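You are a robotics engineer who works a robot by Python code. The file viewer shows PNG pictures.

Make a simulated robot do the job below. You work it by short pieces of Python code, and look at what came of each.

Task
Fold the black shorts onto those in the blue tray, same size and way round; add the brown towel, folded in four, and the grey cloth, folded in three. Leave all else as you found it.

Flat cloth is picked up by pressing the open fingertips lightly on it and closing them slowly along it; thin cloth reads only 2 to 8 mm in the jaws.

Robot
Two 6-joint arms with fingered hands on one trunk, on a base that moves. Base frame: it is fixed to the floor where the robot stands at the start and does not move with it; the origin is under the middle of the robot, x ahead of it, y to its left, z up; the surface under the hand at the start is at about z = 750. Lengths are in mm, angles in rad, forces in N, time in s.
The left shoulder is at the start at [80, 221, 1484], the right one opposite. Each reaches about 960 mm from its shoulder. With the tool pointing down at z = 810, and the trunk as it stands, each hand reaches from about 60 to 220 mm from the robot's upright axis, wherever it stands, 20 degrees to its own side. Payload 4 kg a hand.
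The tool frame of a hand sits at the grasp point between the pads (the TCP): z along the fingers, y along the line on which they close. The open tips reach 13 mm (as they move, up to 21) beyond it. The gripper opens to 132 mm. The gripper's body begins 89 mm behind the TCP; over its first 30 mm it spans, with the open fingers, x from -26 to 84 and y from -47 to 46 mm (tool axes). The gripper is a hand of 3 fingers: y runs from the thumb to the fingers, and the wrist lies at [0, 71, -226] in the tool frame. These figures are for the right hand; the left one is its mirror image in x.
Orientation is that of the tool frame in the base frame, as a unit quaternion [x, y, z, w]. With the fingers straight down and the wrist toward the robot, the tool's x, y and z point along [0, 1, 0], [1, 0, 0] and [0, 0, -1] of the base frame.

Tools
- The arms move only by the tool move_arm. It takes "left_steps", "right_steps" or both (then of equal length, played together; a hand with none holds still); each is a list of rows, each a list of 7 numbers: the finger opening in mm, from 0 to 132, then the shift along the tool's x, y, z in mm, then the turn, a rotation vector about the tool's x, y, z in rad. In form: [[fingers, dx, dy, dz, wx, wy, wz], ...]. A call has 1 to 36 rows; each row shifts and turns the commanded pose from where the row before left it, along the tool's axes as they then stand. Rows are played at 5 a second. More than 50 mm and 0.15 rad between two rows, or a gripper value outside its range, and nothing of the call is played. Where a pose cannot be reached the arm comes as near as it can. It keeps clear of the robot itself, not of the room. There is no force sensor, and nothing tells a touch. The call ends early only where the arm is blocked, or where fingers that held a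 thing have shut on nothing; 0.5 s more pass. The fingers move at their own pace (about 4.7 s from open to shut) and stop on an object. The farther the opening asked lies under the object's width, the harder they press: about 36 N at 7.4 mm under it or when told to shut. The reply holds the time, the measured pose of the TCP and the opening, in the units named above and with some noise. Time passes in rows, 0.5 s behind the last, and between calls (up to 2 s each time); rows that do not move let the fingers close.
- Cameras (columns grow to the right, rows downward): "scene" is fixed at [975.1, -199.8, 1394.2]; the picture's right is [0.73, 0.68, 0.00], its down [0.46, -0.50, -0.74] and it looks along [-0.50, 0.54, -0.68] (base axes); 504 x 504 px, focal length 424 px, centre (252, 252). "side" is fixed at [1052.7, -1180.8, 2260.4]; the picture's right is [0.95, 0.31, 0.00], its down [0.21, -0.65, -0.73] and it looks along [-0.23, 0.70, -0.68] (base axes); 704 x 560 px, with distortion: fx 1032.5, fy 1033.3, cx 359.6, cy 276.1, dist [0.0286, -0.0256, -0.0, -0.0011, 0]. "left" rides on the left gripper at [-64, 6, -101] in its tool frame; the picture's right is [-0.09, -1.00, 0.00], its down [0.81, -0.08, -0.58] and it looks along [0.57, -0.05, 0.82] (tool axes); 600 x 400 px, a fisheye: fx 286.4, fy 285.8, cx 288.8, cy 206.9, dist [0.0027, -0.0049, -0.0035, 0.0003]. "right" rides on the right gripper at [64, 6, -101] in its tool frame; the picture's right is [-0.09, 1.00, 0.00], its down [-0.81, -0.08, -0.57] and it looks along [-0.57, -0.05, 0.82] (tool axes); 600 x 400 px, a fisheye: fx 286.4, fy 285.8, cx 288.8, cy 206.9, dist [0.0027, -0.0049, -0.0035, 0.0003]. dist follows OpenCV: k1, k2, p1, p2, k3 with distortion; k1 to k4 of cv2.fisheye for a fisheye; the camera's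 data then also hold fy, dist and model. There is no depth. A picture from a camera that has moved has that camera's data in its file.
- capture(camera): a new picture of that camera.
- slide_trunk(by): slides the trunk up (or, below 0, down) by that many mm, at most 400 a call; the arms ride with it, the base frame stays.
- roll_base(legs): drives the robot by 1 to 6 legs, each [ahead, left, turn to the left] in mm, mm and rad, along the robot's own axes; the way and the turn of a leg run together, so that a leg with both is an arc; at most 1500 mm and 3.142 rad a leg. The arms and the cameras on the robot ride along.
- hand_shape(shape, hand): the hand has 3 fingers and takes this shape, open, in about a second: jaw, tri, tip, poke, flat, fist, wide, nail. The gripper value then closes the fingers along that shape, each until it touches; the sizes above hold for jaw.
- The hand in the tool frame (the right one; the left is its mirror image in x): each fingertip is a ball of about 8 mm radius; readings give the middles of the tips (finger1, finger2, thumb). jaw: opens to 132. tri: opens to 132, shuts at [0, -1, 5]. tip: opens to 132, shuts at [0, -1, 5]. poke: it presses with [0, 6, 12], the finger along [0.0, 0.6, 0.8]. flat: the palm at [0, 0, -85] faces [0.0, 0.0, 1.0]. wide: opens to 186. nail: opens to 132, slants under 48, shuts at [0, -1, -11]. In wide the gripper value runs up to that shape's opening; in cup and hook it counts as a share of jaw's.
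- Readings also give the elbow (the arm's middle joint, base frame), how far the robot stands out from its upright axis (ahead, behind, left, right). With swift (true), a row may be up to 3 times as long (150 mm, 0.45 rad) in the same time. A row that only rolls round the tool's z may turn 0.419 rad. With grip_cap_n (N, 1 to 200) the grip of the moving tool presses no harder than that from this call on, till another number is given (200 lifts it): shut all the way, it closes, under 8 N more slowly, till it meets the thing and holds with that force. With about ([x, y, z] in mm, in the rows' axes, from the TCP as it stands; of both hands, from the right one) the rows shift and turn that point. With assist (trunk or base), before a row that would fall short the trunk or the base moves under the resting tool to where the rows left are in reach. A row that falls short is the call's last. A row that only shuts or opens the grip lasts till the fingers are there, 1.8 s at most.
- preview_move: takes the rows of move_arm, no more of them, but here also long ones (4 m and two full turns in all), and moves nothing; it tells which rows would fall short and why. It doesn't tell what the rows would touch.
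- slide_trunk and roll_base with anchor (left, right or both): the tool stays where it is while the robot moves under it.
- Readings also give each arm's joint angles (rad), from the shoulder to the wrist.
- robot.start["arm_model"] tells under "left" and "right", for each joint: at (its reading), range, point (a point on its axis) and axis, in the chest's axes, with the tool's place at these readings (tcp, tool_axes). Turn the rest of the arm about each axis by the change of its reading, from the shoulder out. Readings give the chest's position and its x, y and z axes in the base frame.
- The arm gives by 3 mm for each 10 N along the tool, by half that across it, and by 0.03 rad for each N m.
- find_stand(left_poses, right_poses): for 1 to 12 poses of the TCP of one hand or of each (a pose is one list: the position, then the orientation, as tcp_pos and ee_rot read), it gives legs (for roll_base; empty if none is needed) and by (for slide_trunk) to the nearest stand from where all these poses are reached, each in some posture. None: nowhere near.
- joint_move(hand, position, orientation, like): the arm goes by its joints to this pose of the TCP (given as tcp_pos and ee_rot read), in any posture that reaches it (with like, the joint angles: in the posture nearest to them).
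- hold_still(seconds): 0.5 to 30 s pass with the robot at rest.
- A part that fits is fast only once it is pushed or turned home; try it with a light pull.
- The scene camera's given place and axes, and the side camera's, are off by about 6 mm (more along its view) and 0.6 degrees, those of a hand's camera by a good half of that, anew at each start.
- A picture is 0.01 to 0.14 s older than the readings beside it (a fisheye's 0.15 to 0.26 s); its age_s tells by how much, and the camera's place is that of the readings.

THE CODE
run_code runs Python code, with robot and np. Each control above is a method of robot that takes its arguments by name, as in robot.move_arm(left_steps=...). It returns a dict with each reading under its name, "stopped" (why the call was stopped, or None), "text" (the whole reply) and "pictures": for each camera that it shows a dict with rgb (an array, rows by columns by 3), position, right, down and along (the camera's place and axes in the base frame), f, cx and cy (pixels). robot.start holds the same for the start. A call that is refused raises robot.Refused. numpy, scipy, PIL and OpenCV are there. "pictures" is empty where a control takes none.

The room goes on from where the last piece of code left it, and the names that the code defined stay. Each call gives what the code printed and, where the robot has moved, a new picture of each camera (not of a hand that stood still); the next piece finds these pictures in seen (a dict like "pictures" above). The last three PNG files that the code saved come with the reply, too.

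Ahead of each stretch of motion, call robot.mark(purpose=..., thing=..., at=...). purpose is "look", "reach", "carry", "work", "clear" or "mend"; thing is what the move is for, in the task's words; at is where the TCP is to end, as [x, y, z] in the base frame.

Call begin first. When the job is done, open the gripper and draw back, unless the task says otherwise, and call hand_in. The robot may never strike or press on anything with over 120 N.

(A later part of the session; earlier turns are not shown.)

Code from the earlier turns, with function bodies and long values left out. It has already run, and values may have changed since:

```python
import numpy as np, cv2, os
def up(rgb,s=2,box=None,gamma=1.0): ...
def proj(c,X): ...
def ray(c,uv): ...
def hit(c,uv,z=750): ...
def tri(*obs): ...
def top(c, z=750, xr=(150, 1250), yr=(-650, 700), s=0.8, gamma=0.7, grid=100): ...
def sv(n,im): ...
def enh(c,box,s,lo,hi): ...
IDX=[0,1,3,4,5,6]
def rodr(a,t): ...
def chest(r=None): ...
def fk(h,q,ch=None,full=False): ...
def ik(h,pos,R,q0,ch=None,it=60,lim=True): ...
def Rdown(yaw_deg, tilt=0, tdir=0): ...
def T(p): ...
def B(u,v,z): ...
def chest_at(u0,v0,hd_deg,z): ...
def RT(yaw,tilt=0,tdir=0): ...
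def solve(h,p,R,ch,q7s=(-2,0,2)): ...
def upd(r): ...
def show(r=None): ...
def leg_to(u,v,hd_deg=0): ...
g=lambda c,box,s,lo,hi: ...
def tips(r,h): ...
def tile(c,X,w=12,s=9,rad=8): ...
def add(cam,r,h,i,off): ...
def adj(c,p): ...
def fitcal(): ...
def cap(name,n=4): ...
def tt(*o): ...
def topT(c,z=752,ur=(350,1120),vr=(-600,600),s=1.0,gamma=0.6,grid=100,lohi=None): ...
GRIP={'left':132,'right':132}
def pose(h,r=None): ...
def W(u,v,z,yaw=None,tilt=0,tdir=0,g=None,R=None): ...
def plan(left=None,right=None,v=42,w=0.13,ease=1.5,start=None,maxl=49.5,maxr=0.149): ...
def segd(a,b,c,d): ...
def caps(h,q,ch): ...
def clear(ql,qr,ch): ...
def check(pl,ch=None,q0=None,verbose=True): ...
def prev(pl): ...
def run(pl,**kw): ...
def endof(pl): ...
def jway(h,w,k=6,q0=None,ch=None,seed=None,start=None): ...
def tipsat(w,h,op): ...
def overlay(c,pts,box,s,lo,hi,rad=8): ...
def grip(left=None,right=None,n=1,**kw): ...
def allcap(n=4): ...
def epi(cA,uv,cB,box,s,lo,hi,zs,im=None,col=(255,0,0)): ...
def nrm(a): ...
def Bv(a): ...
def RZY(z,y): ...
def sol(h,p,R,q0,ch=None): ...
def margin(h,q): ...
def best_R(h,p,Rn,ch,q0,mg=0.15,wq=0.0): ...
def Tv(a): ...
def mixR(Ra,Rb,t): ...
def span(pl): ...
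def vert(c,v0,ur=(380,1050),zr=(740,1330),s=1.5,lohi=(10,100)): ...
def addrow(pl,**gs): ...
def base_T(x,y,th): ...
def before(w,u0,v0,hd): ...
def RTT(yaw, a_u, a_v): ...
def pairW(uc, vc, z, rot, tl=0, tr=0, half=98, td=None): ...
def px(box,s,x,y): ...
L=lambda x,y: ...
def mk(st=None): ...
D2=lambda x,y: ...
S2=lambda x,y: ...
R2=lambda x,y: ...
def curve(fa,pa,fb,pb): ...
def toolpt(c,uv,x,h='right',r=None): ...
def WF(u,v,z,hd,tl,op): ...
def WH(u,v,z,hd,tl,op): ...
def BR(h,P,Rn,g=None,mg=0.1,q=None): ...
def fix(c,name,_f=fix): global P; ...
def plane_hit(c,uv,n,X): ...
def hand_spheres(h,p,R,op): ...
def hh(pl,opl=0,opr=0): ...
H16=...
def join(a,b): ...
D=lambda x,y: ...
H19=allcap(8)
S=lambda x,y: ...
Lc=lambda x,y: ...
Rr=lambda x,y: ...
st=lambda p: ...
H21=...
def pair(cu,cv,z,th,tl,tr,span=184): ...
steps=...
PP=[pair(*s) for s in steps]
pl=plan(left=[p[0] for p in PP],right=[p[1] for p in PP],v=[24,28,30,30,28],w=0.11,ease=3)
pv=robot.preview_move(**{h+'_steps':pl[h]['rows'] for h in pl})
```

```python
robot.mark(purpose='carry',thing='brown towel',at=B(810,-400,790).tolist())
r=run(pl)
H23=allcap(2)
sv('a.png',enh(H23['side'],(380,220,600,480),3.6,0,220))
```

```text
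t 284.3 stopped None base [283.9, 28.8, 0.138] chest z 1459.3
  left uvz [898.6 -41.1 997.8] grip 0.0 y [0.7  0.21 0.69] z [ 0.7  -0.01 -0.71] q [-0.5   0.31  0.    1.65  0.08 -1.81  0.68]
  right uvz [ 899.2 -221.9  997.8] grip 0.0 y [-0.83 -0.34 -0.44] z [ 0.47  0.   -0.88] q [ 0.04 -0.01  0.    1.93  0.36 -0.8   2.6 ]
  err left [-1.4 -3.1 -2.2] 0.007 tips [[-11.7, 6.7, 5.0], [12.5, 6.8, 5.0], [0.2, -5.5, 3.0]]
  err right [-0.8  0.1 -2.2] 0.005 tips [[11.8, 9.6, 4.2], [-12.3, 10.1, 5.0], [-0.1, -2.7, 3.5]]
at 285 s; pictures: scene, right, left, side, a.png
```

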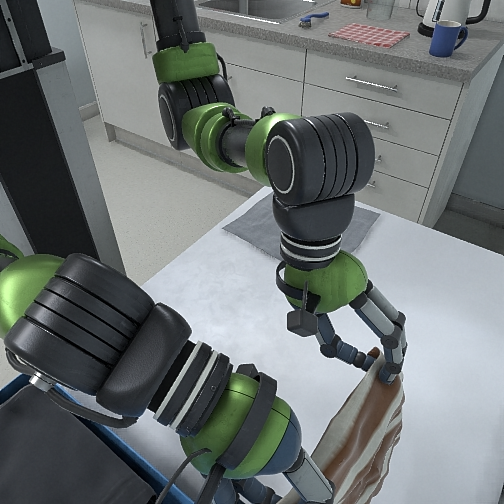

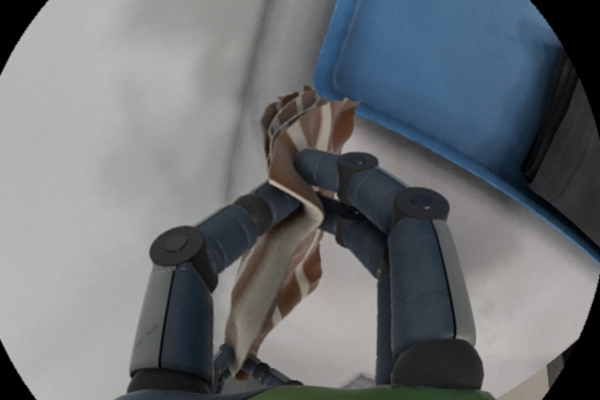

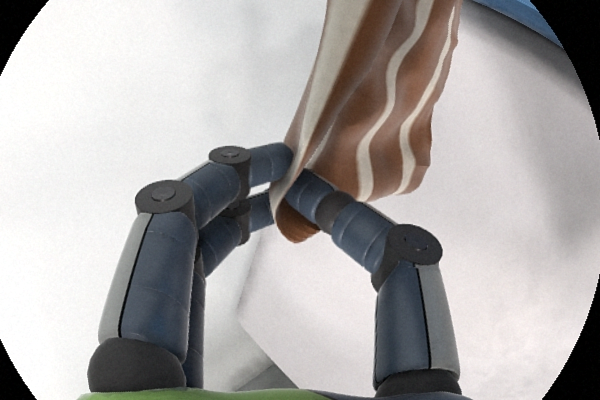

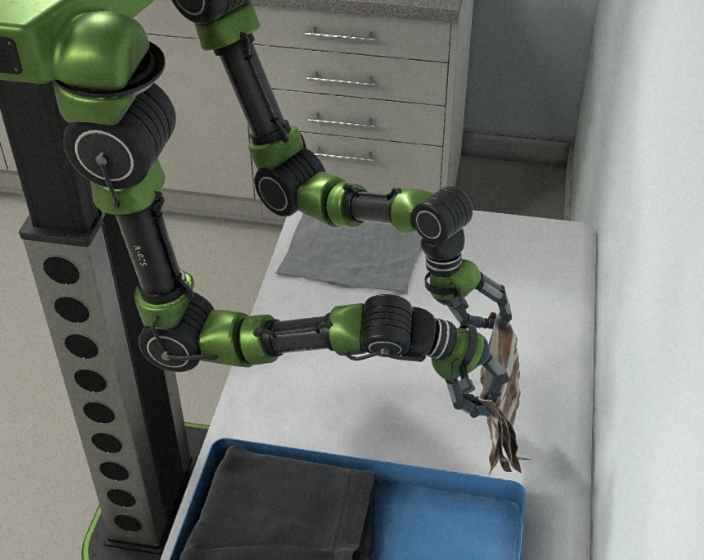

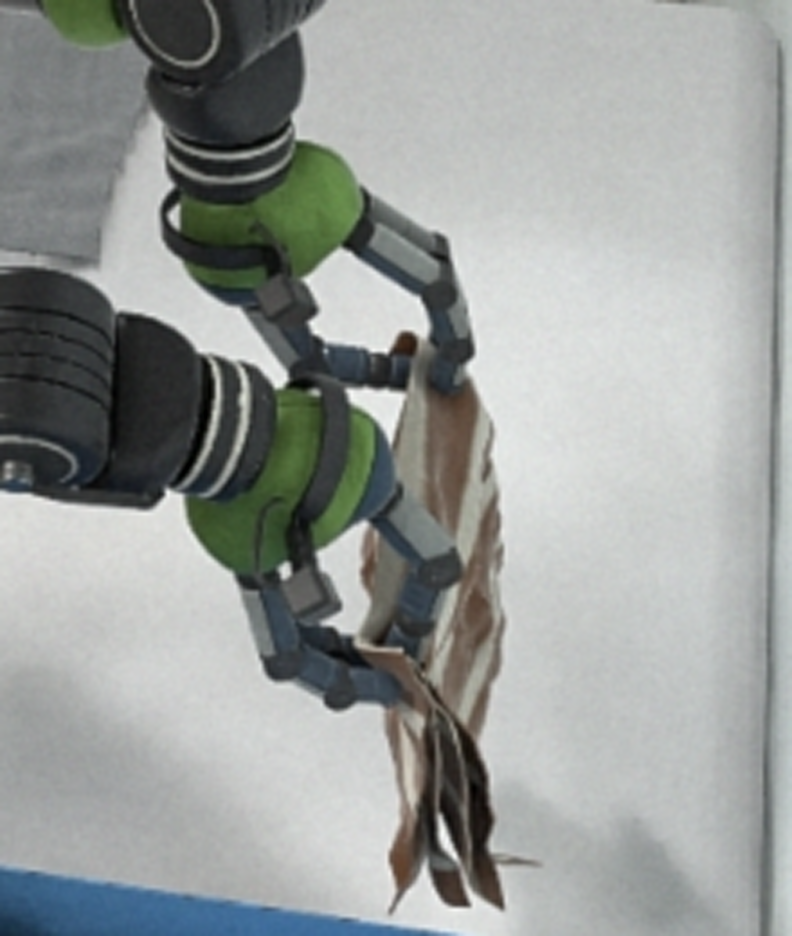

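```python
leg=leg_to(286,-285,0); print(leg)
r=upd(robot.roll_base(legs=[leg])); show(); print(T(np.r_[r['robot x, y, heading'][:2],0]))
for i in range(4): c=cap('side',3)
H24=allcap(3)
sv('a.png',np.vstack([enh(H24['left'],(0,0,600,400),1.6,0,220),enh(H24['right'],(0,0,600,400),1.6,0,170)]))
sv('b.png',topT(H24['right'],757,(660,1020),(-640,-180),2,0.9,50))
sv('c.png',topT(H24['right'],805,(660,1020),(-640,-180),2,0.9,50))
```

```text
[0.303834678203053, -275.5027847584234, -0.0036096475964366437]
t 286.8 stopped None base [317.7, -244.3, 0.129] chest z 1459.3
  left uvz [ 898.2 -312.2  997.7] grip 0.0 y [0.7  0.2  0.69] z [ 0.7  -0.01 -0.71] q [-0.5   0.31  0.    1.65  0.08 -1.81  0.68]
  right uvz [ 897.8 -493.1  998.2] grip 0.0 y [-0.83 -0.34 -0.44] z [ 0.47 -0.   -0.88] q [ 0.04 -0.01  0.    1.93  0.36 -0.8   2.6 ]
[ 282.1 -284.7    0. ]
at 288 s; pictures: scene, right, left, side, a.png, b.png, c.png
```

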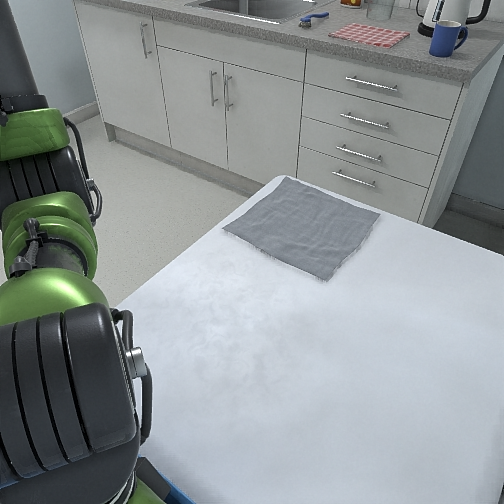

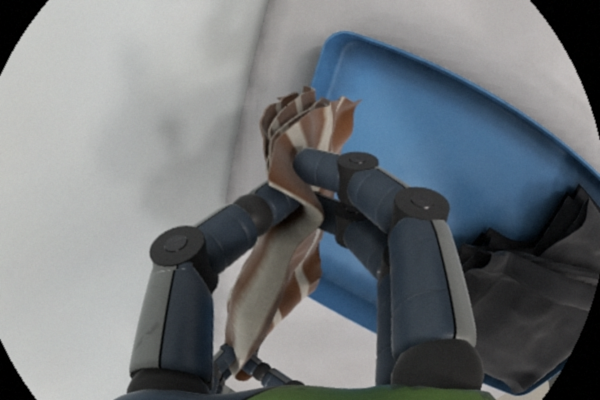

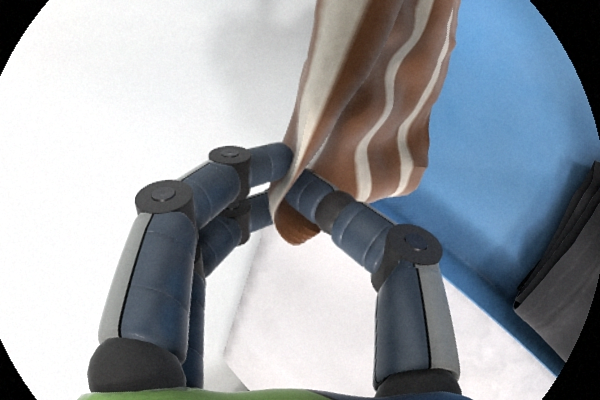

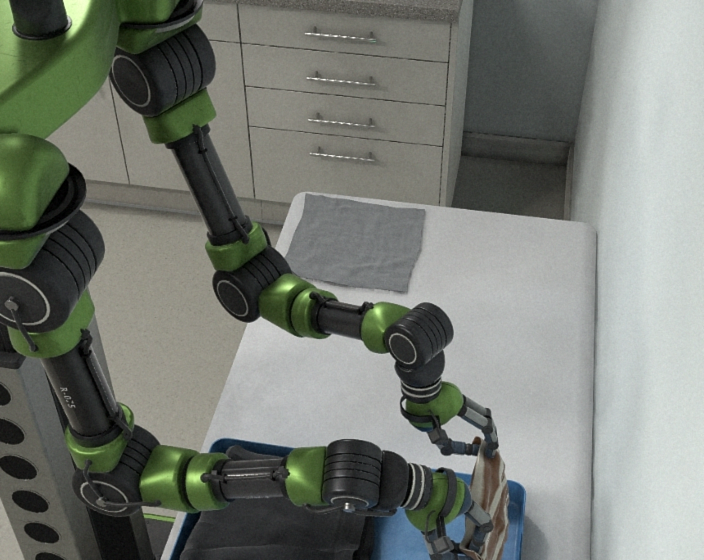

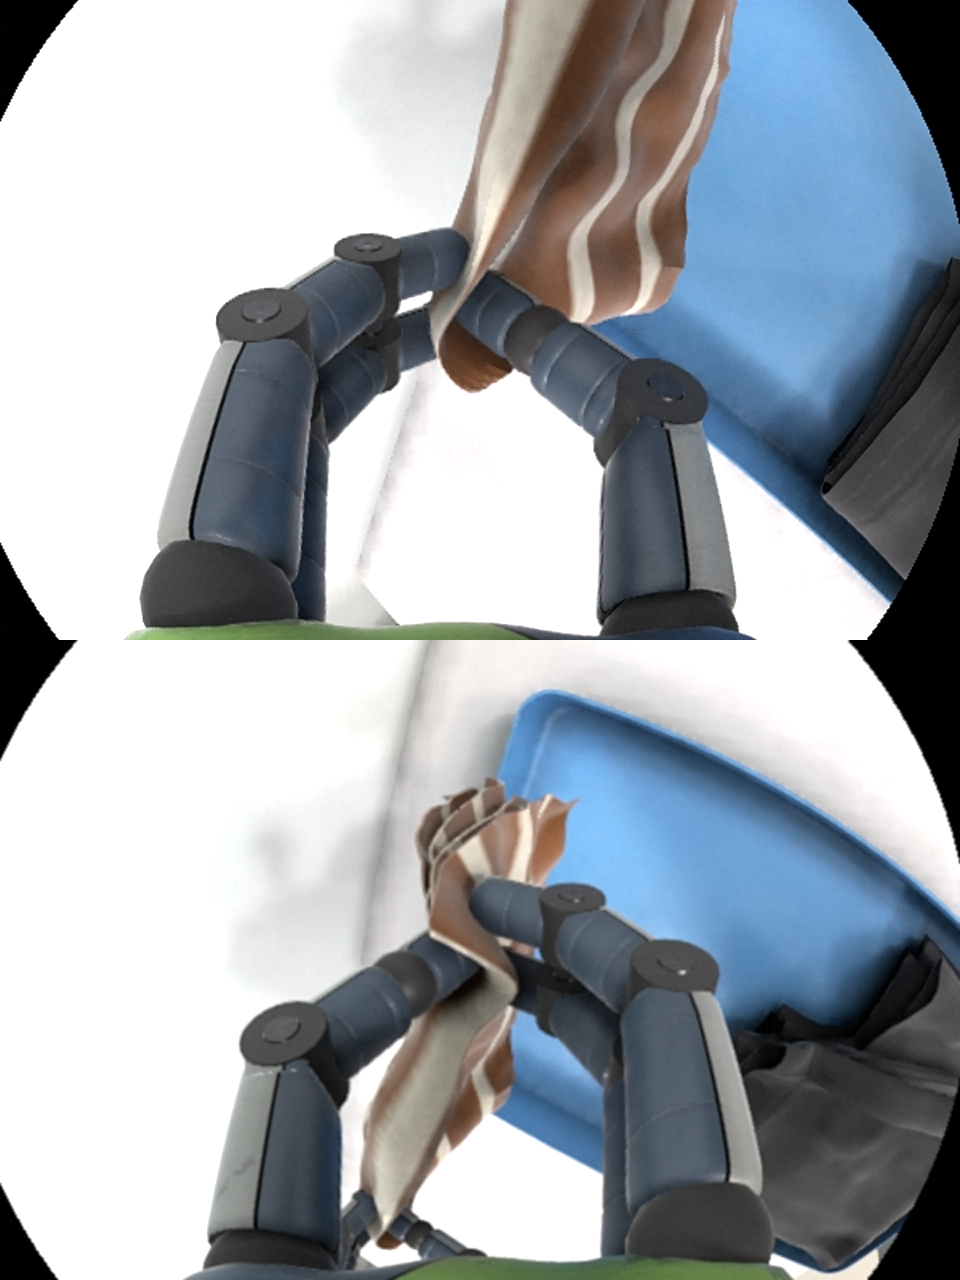

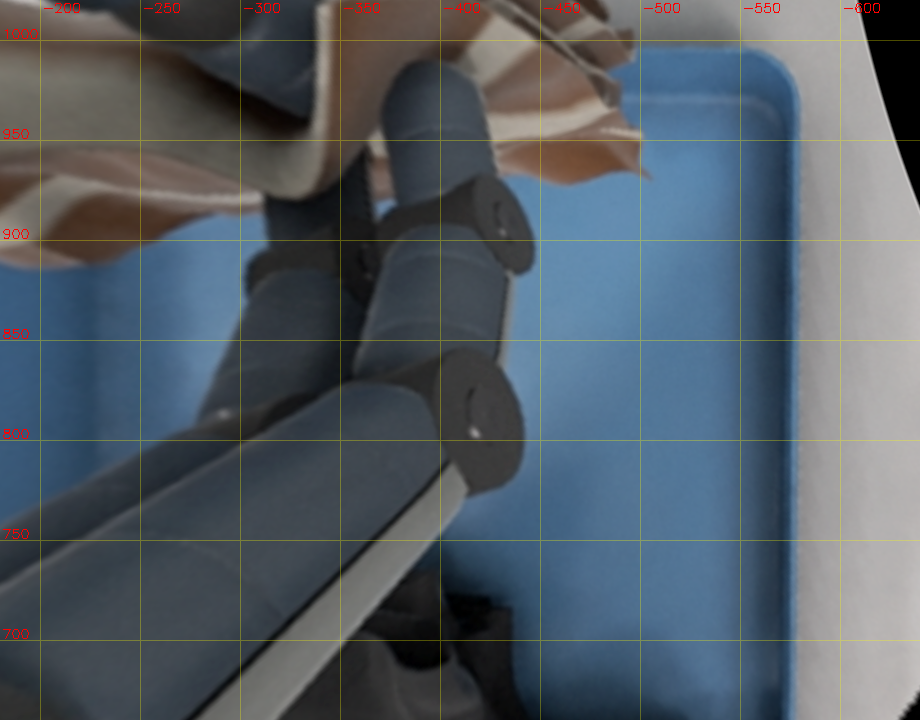

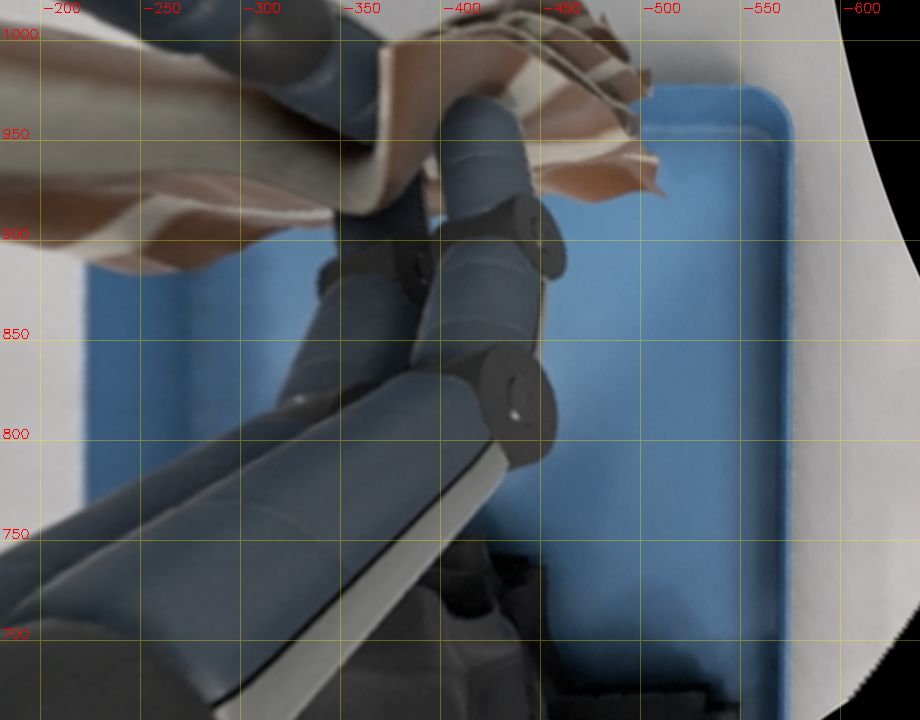

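```python
D=lambda x,y:(H23['side'],px((380,220),3.6,x,y)); Rr=lambda x,y:(H23['right'],np.array([x,y],float))
print('near corner',tt(D(391,912),Rr(361,100)))
print('far corner',tt(D(541,864),Rr(276,98)))
print('inner1',tt(D(467,905),Rr(330,100)),'inner2',tt(D(502,908),Rr(313,87)))
print('left end near',tt(D(368,595),(H23['left'],np.array([418,190.]))))
```

```text
near corner (array([ 913.5, -245.8,  847.9]), array([0.5, 0.5]))
far corner (array([ 978.6, -225.8,  874. ]), array([0.8, 0.8]))
inner1 (array([ 945.2, -232.2,  840.7]), array([2.8, 2.8])) inner2 (array([ 960.7, -239.9,  851.9]), array([3., 3.]))
left end near (array([885.9,  -4.6, 792.5]), array([1.1, 1.1]))
at 288 s; pictures: none, as the robot has not moved
```

```python
path=[(900,955,38,18),(902,919,34,12),(888,897,30,12),(862,866,24,12),(832,830,19,12),(803,800,15,12),(790,786,14,12)]
Lw=[];Rw=[]
for u,z,tl,tr in path:
    Lw.append(BR('left',(u,-309,z),RT(10,tl,0),mg=0.07)); Rw.append(BR('right',(u,-492,z),RT(-163,tr,0),mg=0.1))
print([np.degrees(np.arccos(-w[1][2,2])).round() for w in Lw])
pl=plan(left=Lw,right=Rw,v=[20,18,18,22,22,20,14],ease=2.5)
check(pl); span(pl); print(hh(pl,0,0))
pv=robot.preview_move(**{h+'_steps':pl[h]['rows'] for h in pl}); print(pv['text'][:200])
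if 'every row is in reach' in pv['text']:
    robot.mark(purpose='carry',thing='brown towel',at=B(790,-400,786).tolist())
    r=run(pl)
    H25=allcap(3)
    sv('a.png',np.vstack([enh(H25['left'],(0,0,600,400),1.6,0,220),enh(H25['right'],(0,0,600,400),1.6,0,170)]))
    sv('b.png',enh(H25['side'],(330,400,560,560),4,0,220))
```

```text
[np.float64(38.0), np.float64(34.0), np.float64(30.0), np.float64(24.0), np.float64(19.0), np.float64(15.0), np.float64(14.0)]
left rows 16 bad [] 
   qmin [-0.5   0.32  1.02  0.08 -1.81  0.63] qmax [-0.46  0.41  1.63  0.31 -1.73  0.67] maxstep 0.07 elbow z 1115
right rows 16 bad [] 
   qmin [ 0.02 -0.15  1.56  0.26 -0.9   2.56] qmax [ 0.03  0.12  1.92  0.4  -0.57  2.74] maxstep 0.06 elbow z 1083
arm-arm clearance 52 at 10
span [181, 181, 182, 183, 183, 183, 183, 183, 183, 183, 183, 183, 183, 183, 183, 183, 183]
[62, 62, 62, 63, 63, 63, 63, 62, 62, 62, 61, 60, 59, 59, 59, 59, 59]
every row is in reach
left fingertips at the last pose, as now bent (base frame): [[836.0, -211.0, 783.0], [828.0, -189.0, 782.0], [819.0, -204.0, 782.0]]
right fingertips at the last pose, as now ben
t 291.6 stopped None base [318.9, -242.5, 0.127] chest z 1459.3
  left uvz [ 790.4 -314.   787. ] grip 0.0 y [0.95 0.17 0.24] z [ 0.24  0.   -0.97] q [-0.49  0.36  0.    1.04  0.31 -1.73  0.66]
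  right uvz [ 790.7 -493.9  786. ] grip 0.0 y [-0.94 -0.29 -0.2 ] z [ 0.21  0.01 -0.98] q [ 0.03 -0.15  0.    1.57  0.41 -0.57  2.55]
  err left [ 0.4 -5.   1. ] 0.003 tips [[-11.7, 6.7, 5.0], [12.5, 6.8, 5.0], [0.2, -5.5, 3.0]]
  err right [ 0.7 -1.9  0. ] 0.006 tips [[11.8, 9.6, 4.2], [-12.3, 10.1, 5.0], [-0.1, -2.7, 3.5]]
at 292 s; pictures: scene, right, left, side, a.png, b.png
```

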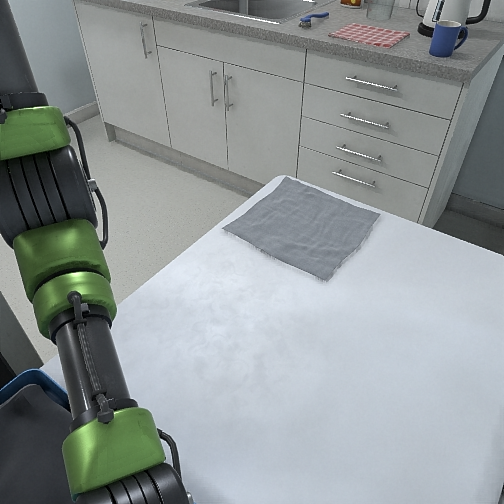

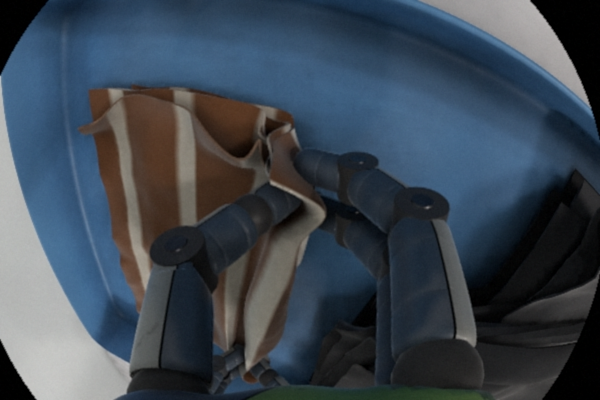

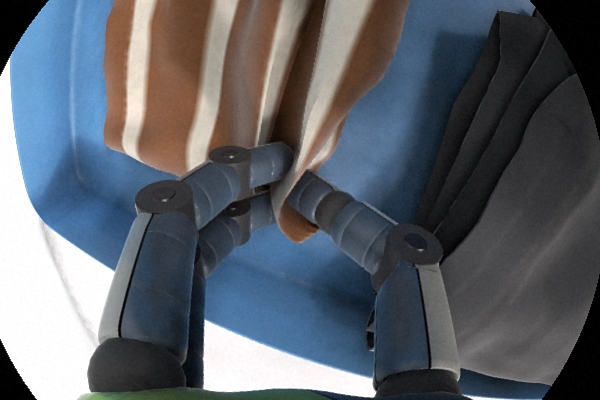

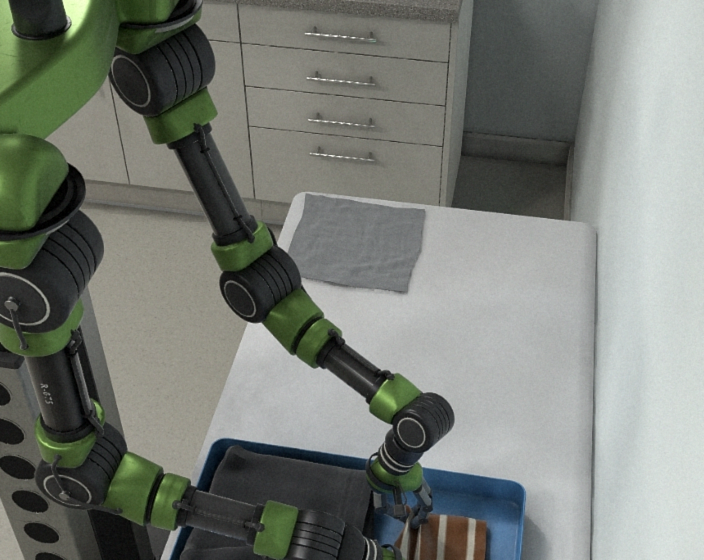

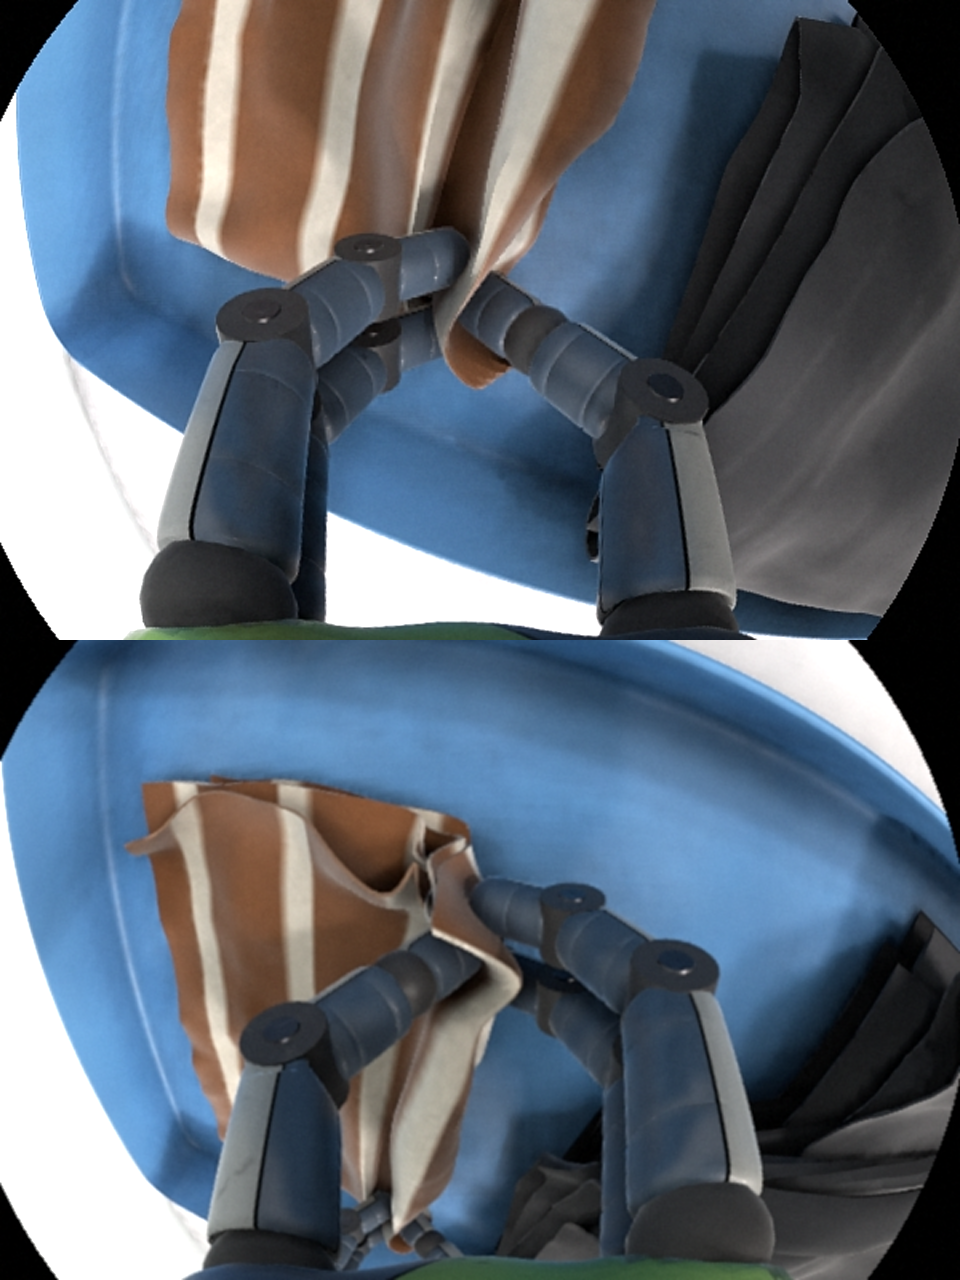

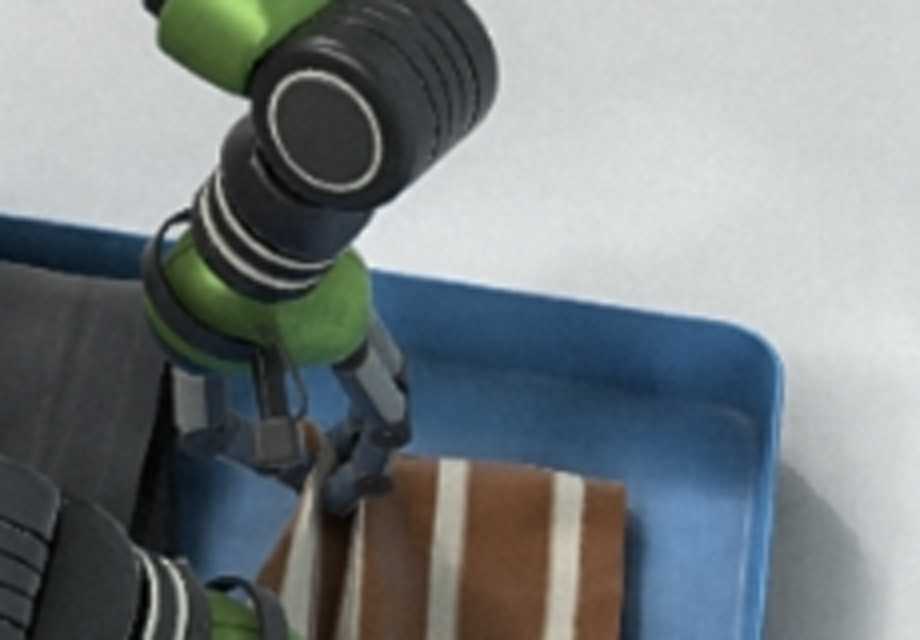

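```python
p1=plan(left=[BR('left',(777,-312,792),RT(10,6,0),g=0,mg=0.07)],right=[BR('right',(776,-494,789),RT(-163,8,0),g=0)],v=7,ease=0.5)
p1=addrow(p1,left=15,right=15)
GR=dict(GRIP); GRIP.update(left=15,right=15)
p2=plan(left=[BR('left',(772,-312,812),RT(10,8,0),g=17,mg=0.07),BR('left',(775,-300,880),RT(20,18,0),g=26,mg=0.07),BR('left',(790,-270,950),RT(45,22,0),g=30,mg=0.07)],
        right=[BR('right',(770,-494,810),RT(-163,8,0),g=17),BR('right',(772,-494,880),RT(-155,8,0),g=26),BR('right',(780,-485,950),RT(-135,8,0),g=30)],v=[14,32,36],start=st(p1))
GRIP.update(GR)
pl=join(p1,p2); check(pl); print(hh(pl,20,20))
pv=robot.preview_move(**{h+'_steps':pl[h]['rows'] for h in pl}); print(pv['text'][:200])
if 'every row is in reach' in pv['text']:
    robot.mark(purpose='clear',thing='brown towel',at=B(790,-270,950).tolist())
    r=run(pl)
    H26=allcap(4)
    sv('a.png',np.vstack([enh(H26['left'],(0,0,600,400),1.6,0,220),enh(H26['right'],(0,0,600,400),1.6,0,170)]))
    sv('b.png',np.hstack([topT(H26[k],765,(680,1000),(-600,-200),1.8,0.9,50) for k in ['left','right']]))
```

```text
left rows 13 bad [] 
   qmin [-0.49  0.13  0.93  0.31 -1.91  0.65] qmax [-0.37  0.43  1.81  0.52 -1.72  1.23] maxstep 0.2 elbow z 1093
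right rows 13 bad [] 
   qmin [ 0.02 -0.18  1.56  0.32 -1.33  2.27] qmax [ 0.08 -0.09  2.02  0.54 -0.57  2.65] maxstep 0.12 elbow z 1082
arm-arm clearance 50 at 0
[56, 57, 57, 58, 58, 58, 58, 60, 66, 74, 82, 91, 101, 105]
every row is in reach
left fingertips at the last pose, as now bent (base frame): [[833.0, -160.0, 949.0], [815.0, -145.0, 943.0], [816.0, -163.0, 945.0]]
right fingertips at the last pose, as now ben
t 296.0 stopped None base [318.9, -242.5, 0.127] chest z 1459.3
  left uvz [ 789.9 -267.2  949.1] grip 29.5 y [0.66 0.7  0.26] z [ 0.37 -0.   -0.93] q [-0.37  0.12  0.    1.81  0.52 -1.86  1.23]
  right uvz [ 779.3 -483.7  948.9] grip 28.6 y [-0.7  -0.71 -0.09] z [ 0.14 -0.01 -0.99] q [ 0.08 -0.1   0.    2.02  0.53 -1.33  2.27]
  err left [-0.1  2.8 -0.9] 0.008 tips [[-12.2, 22.9, 5.2], [12.5, 23.1, 4.8], [0.2, -23.2, 3.4]]
  err right [-0.7  1.3 -1.1] 0.008 tips [[12.5, 23.1, 6.2], [-12.0, 22.8, 6.2], [0.6, -24.2, 4.0]]
at 296 s; pictures: scene, right, left, side, a.png, b.png
```

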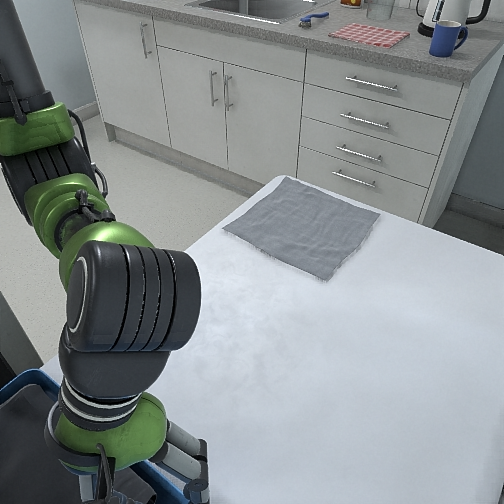

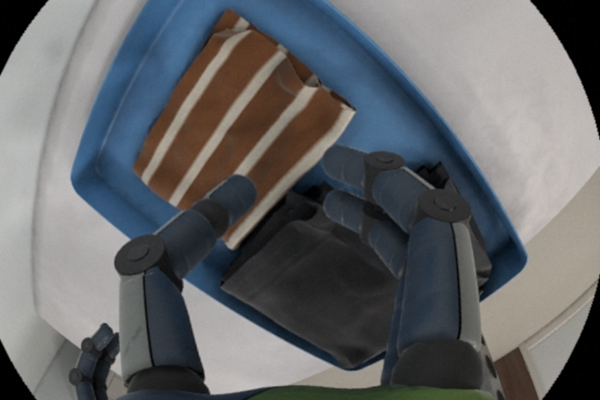

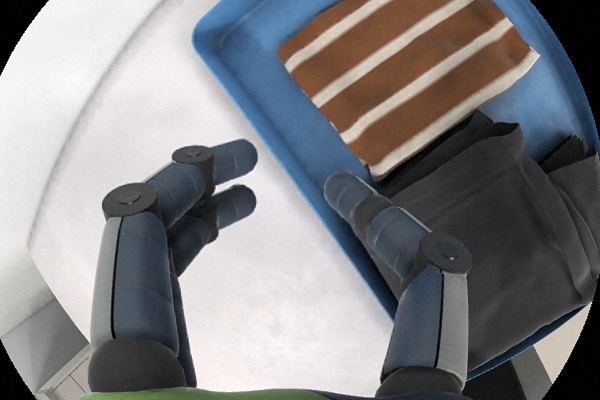

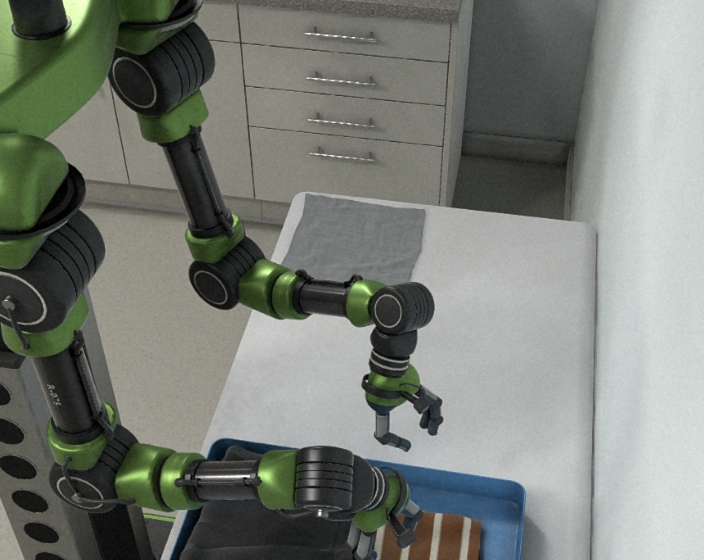

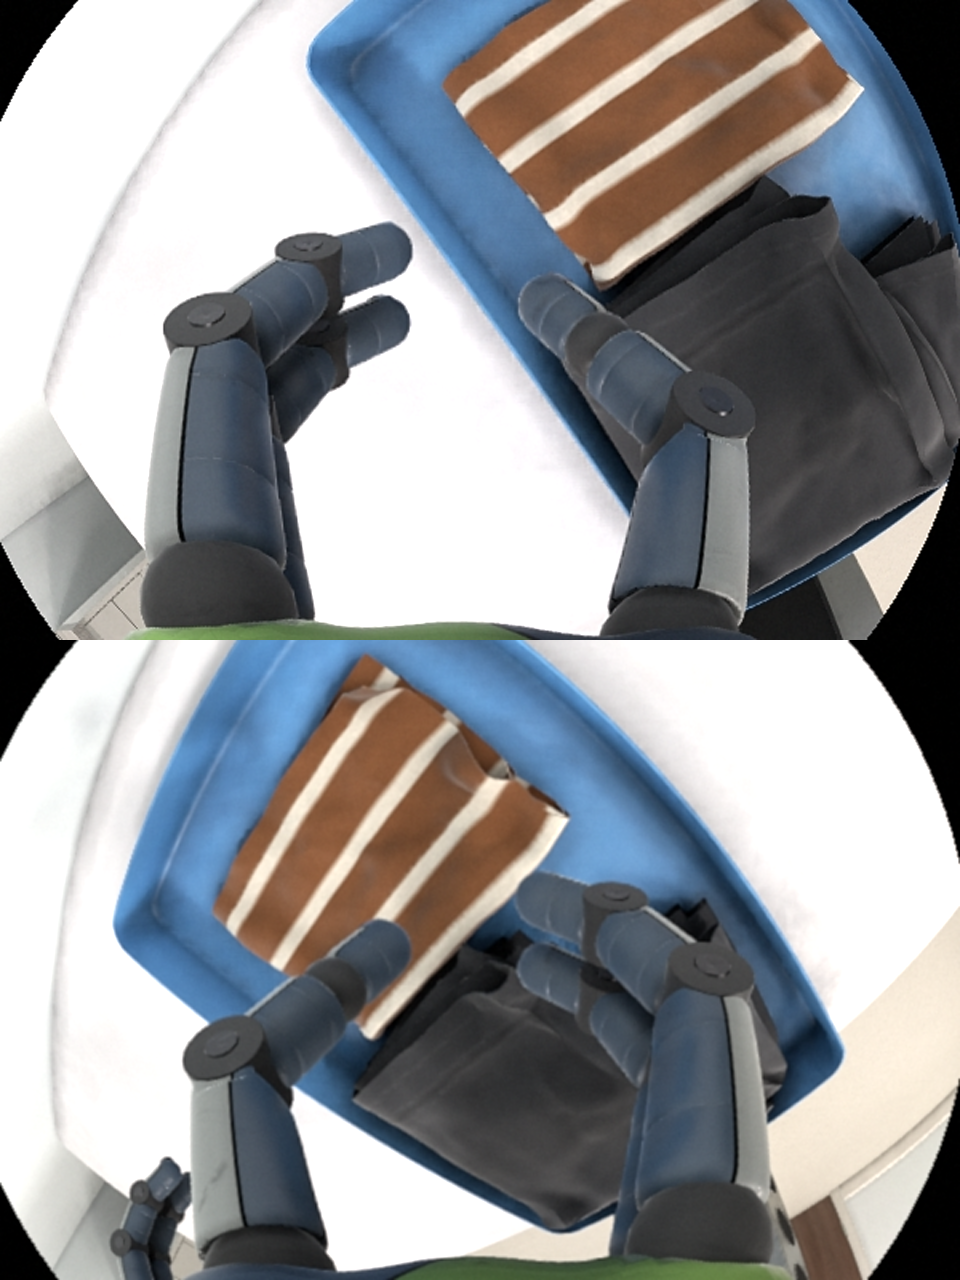

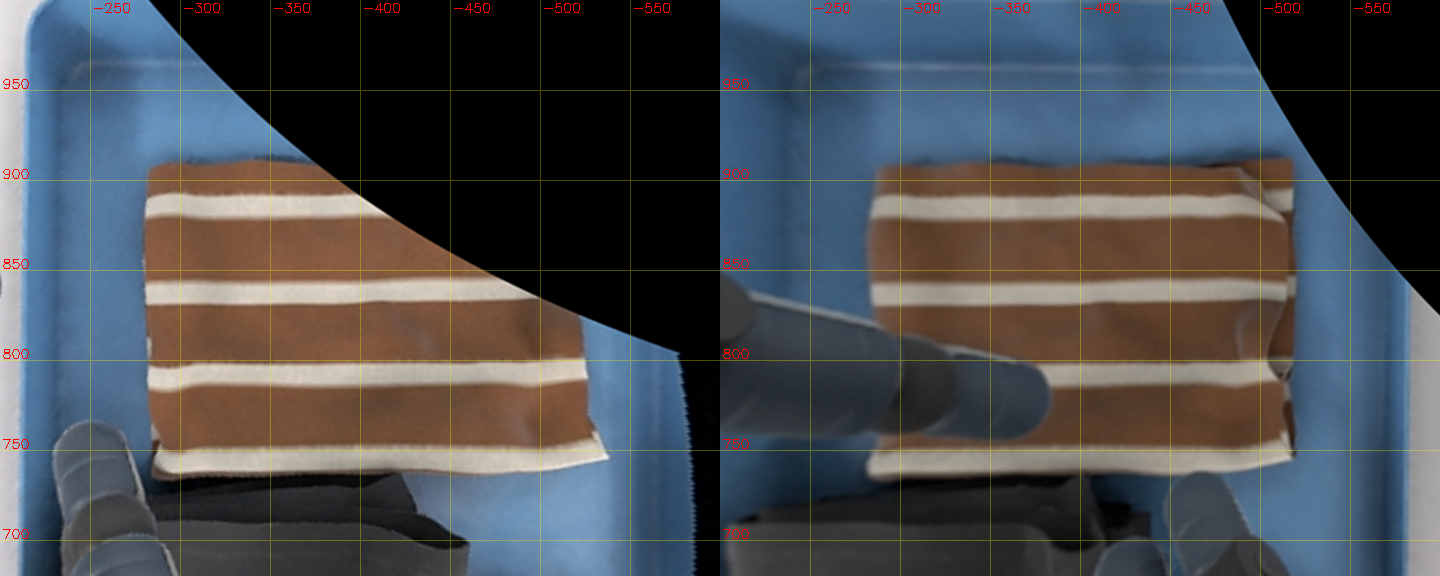

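```python
sc=cap('scene',10); sd=cap('side',10)
sv('a.png',np.hstack([topT(sc,754,(380,750),(220,600),2.2,0.9,50),topT(sd,754,(380,750),(220,600),2.2,0.9,50)]))
print('counter toe',[T(hit(sd,np.array(p,float),0)) for p in [(0,197),(130,207),(260,220)]],[T(hit(sc,np.array(p,float),0)) for p in [(115,140),(190,168),(255,193)]])
print('door bottom',[T(hit(sd,np.array(p,float),100)) for p in [(0,170),(130,184),(255,199)]])
print('drawer handle',tt((sc,np.array([372,83.])),(sd,np.array([340,35.]))))
sv('b.png',np.vstack([enh(H16['left'],(0,200,600,400),1.7,0,220),enh(H19['right'],(0,200,600,400),1.7,0,170),enh(H16['right'],(0,200,600,400),1.7,0,170)]))
sv('c.png',enh(H16['left'],(20,0,280,260),4,0,220))
```

```text
counter toe [array([-856. , 1271.6,    0. ]), array([-391.5, 1298.5,    0. ]), array([  68.8, 1309.2,    0. ])] [array([-1379.8,  1289.4,     0. ]), array([-716.3, 1313.4,    0. ]), array([-229.7, 1324.9,    0. ])]
door bottom [array([-842.4, 1297.6,  100. ]), array([-376.5, 1301.6,  100. ]), array([  61.6, 1297.1,  100. ])]
drawer handle (array([ 379.2, 1210.4,  795.2]), array([1.1, 1.1]))
at 296 s; pictures: a.png, b.png, c.png
```

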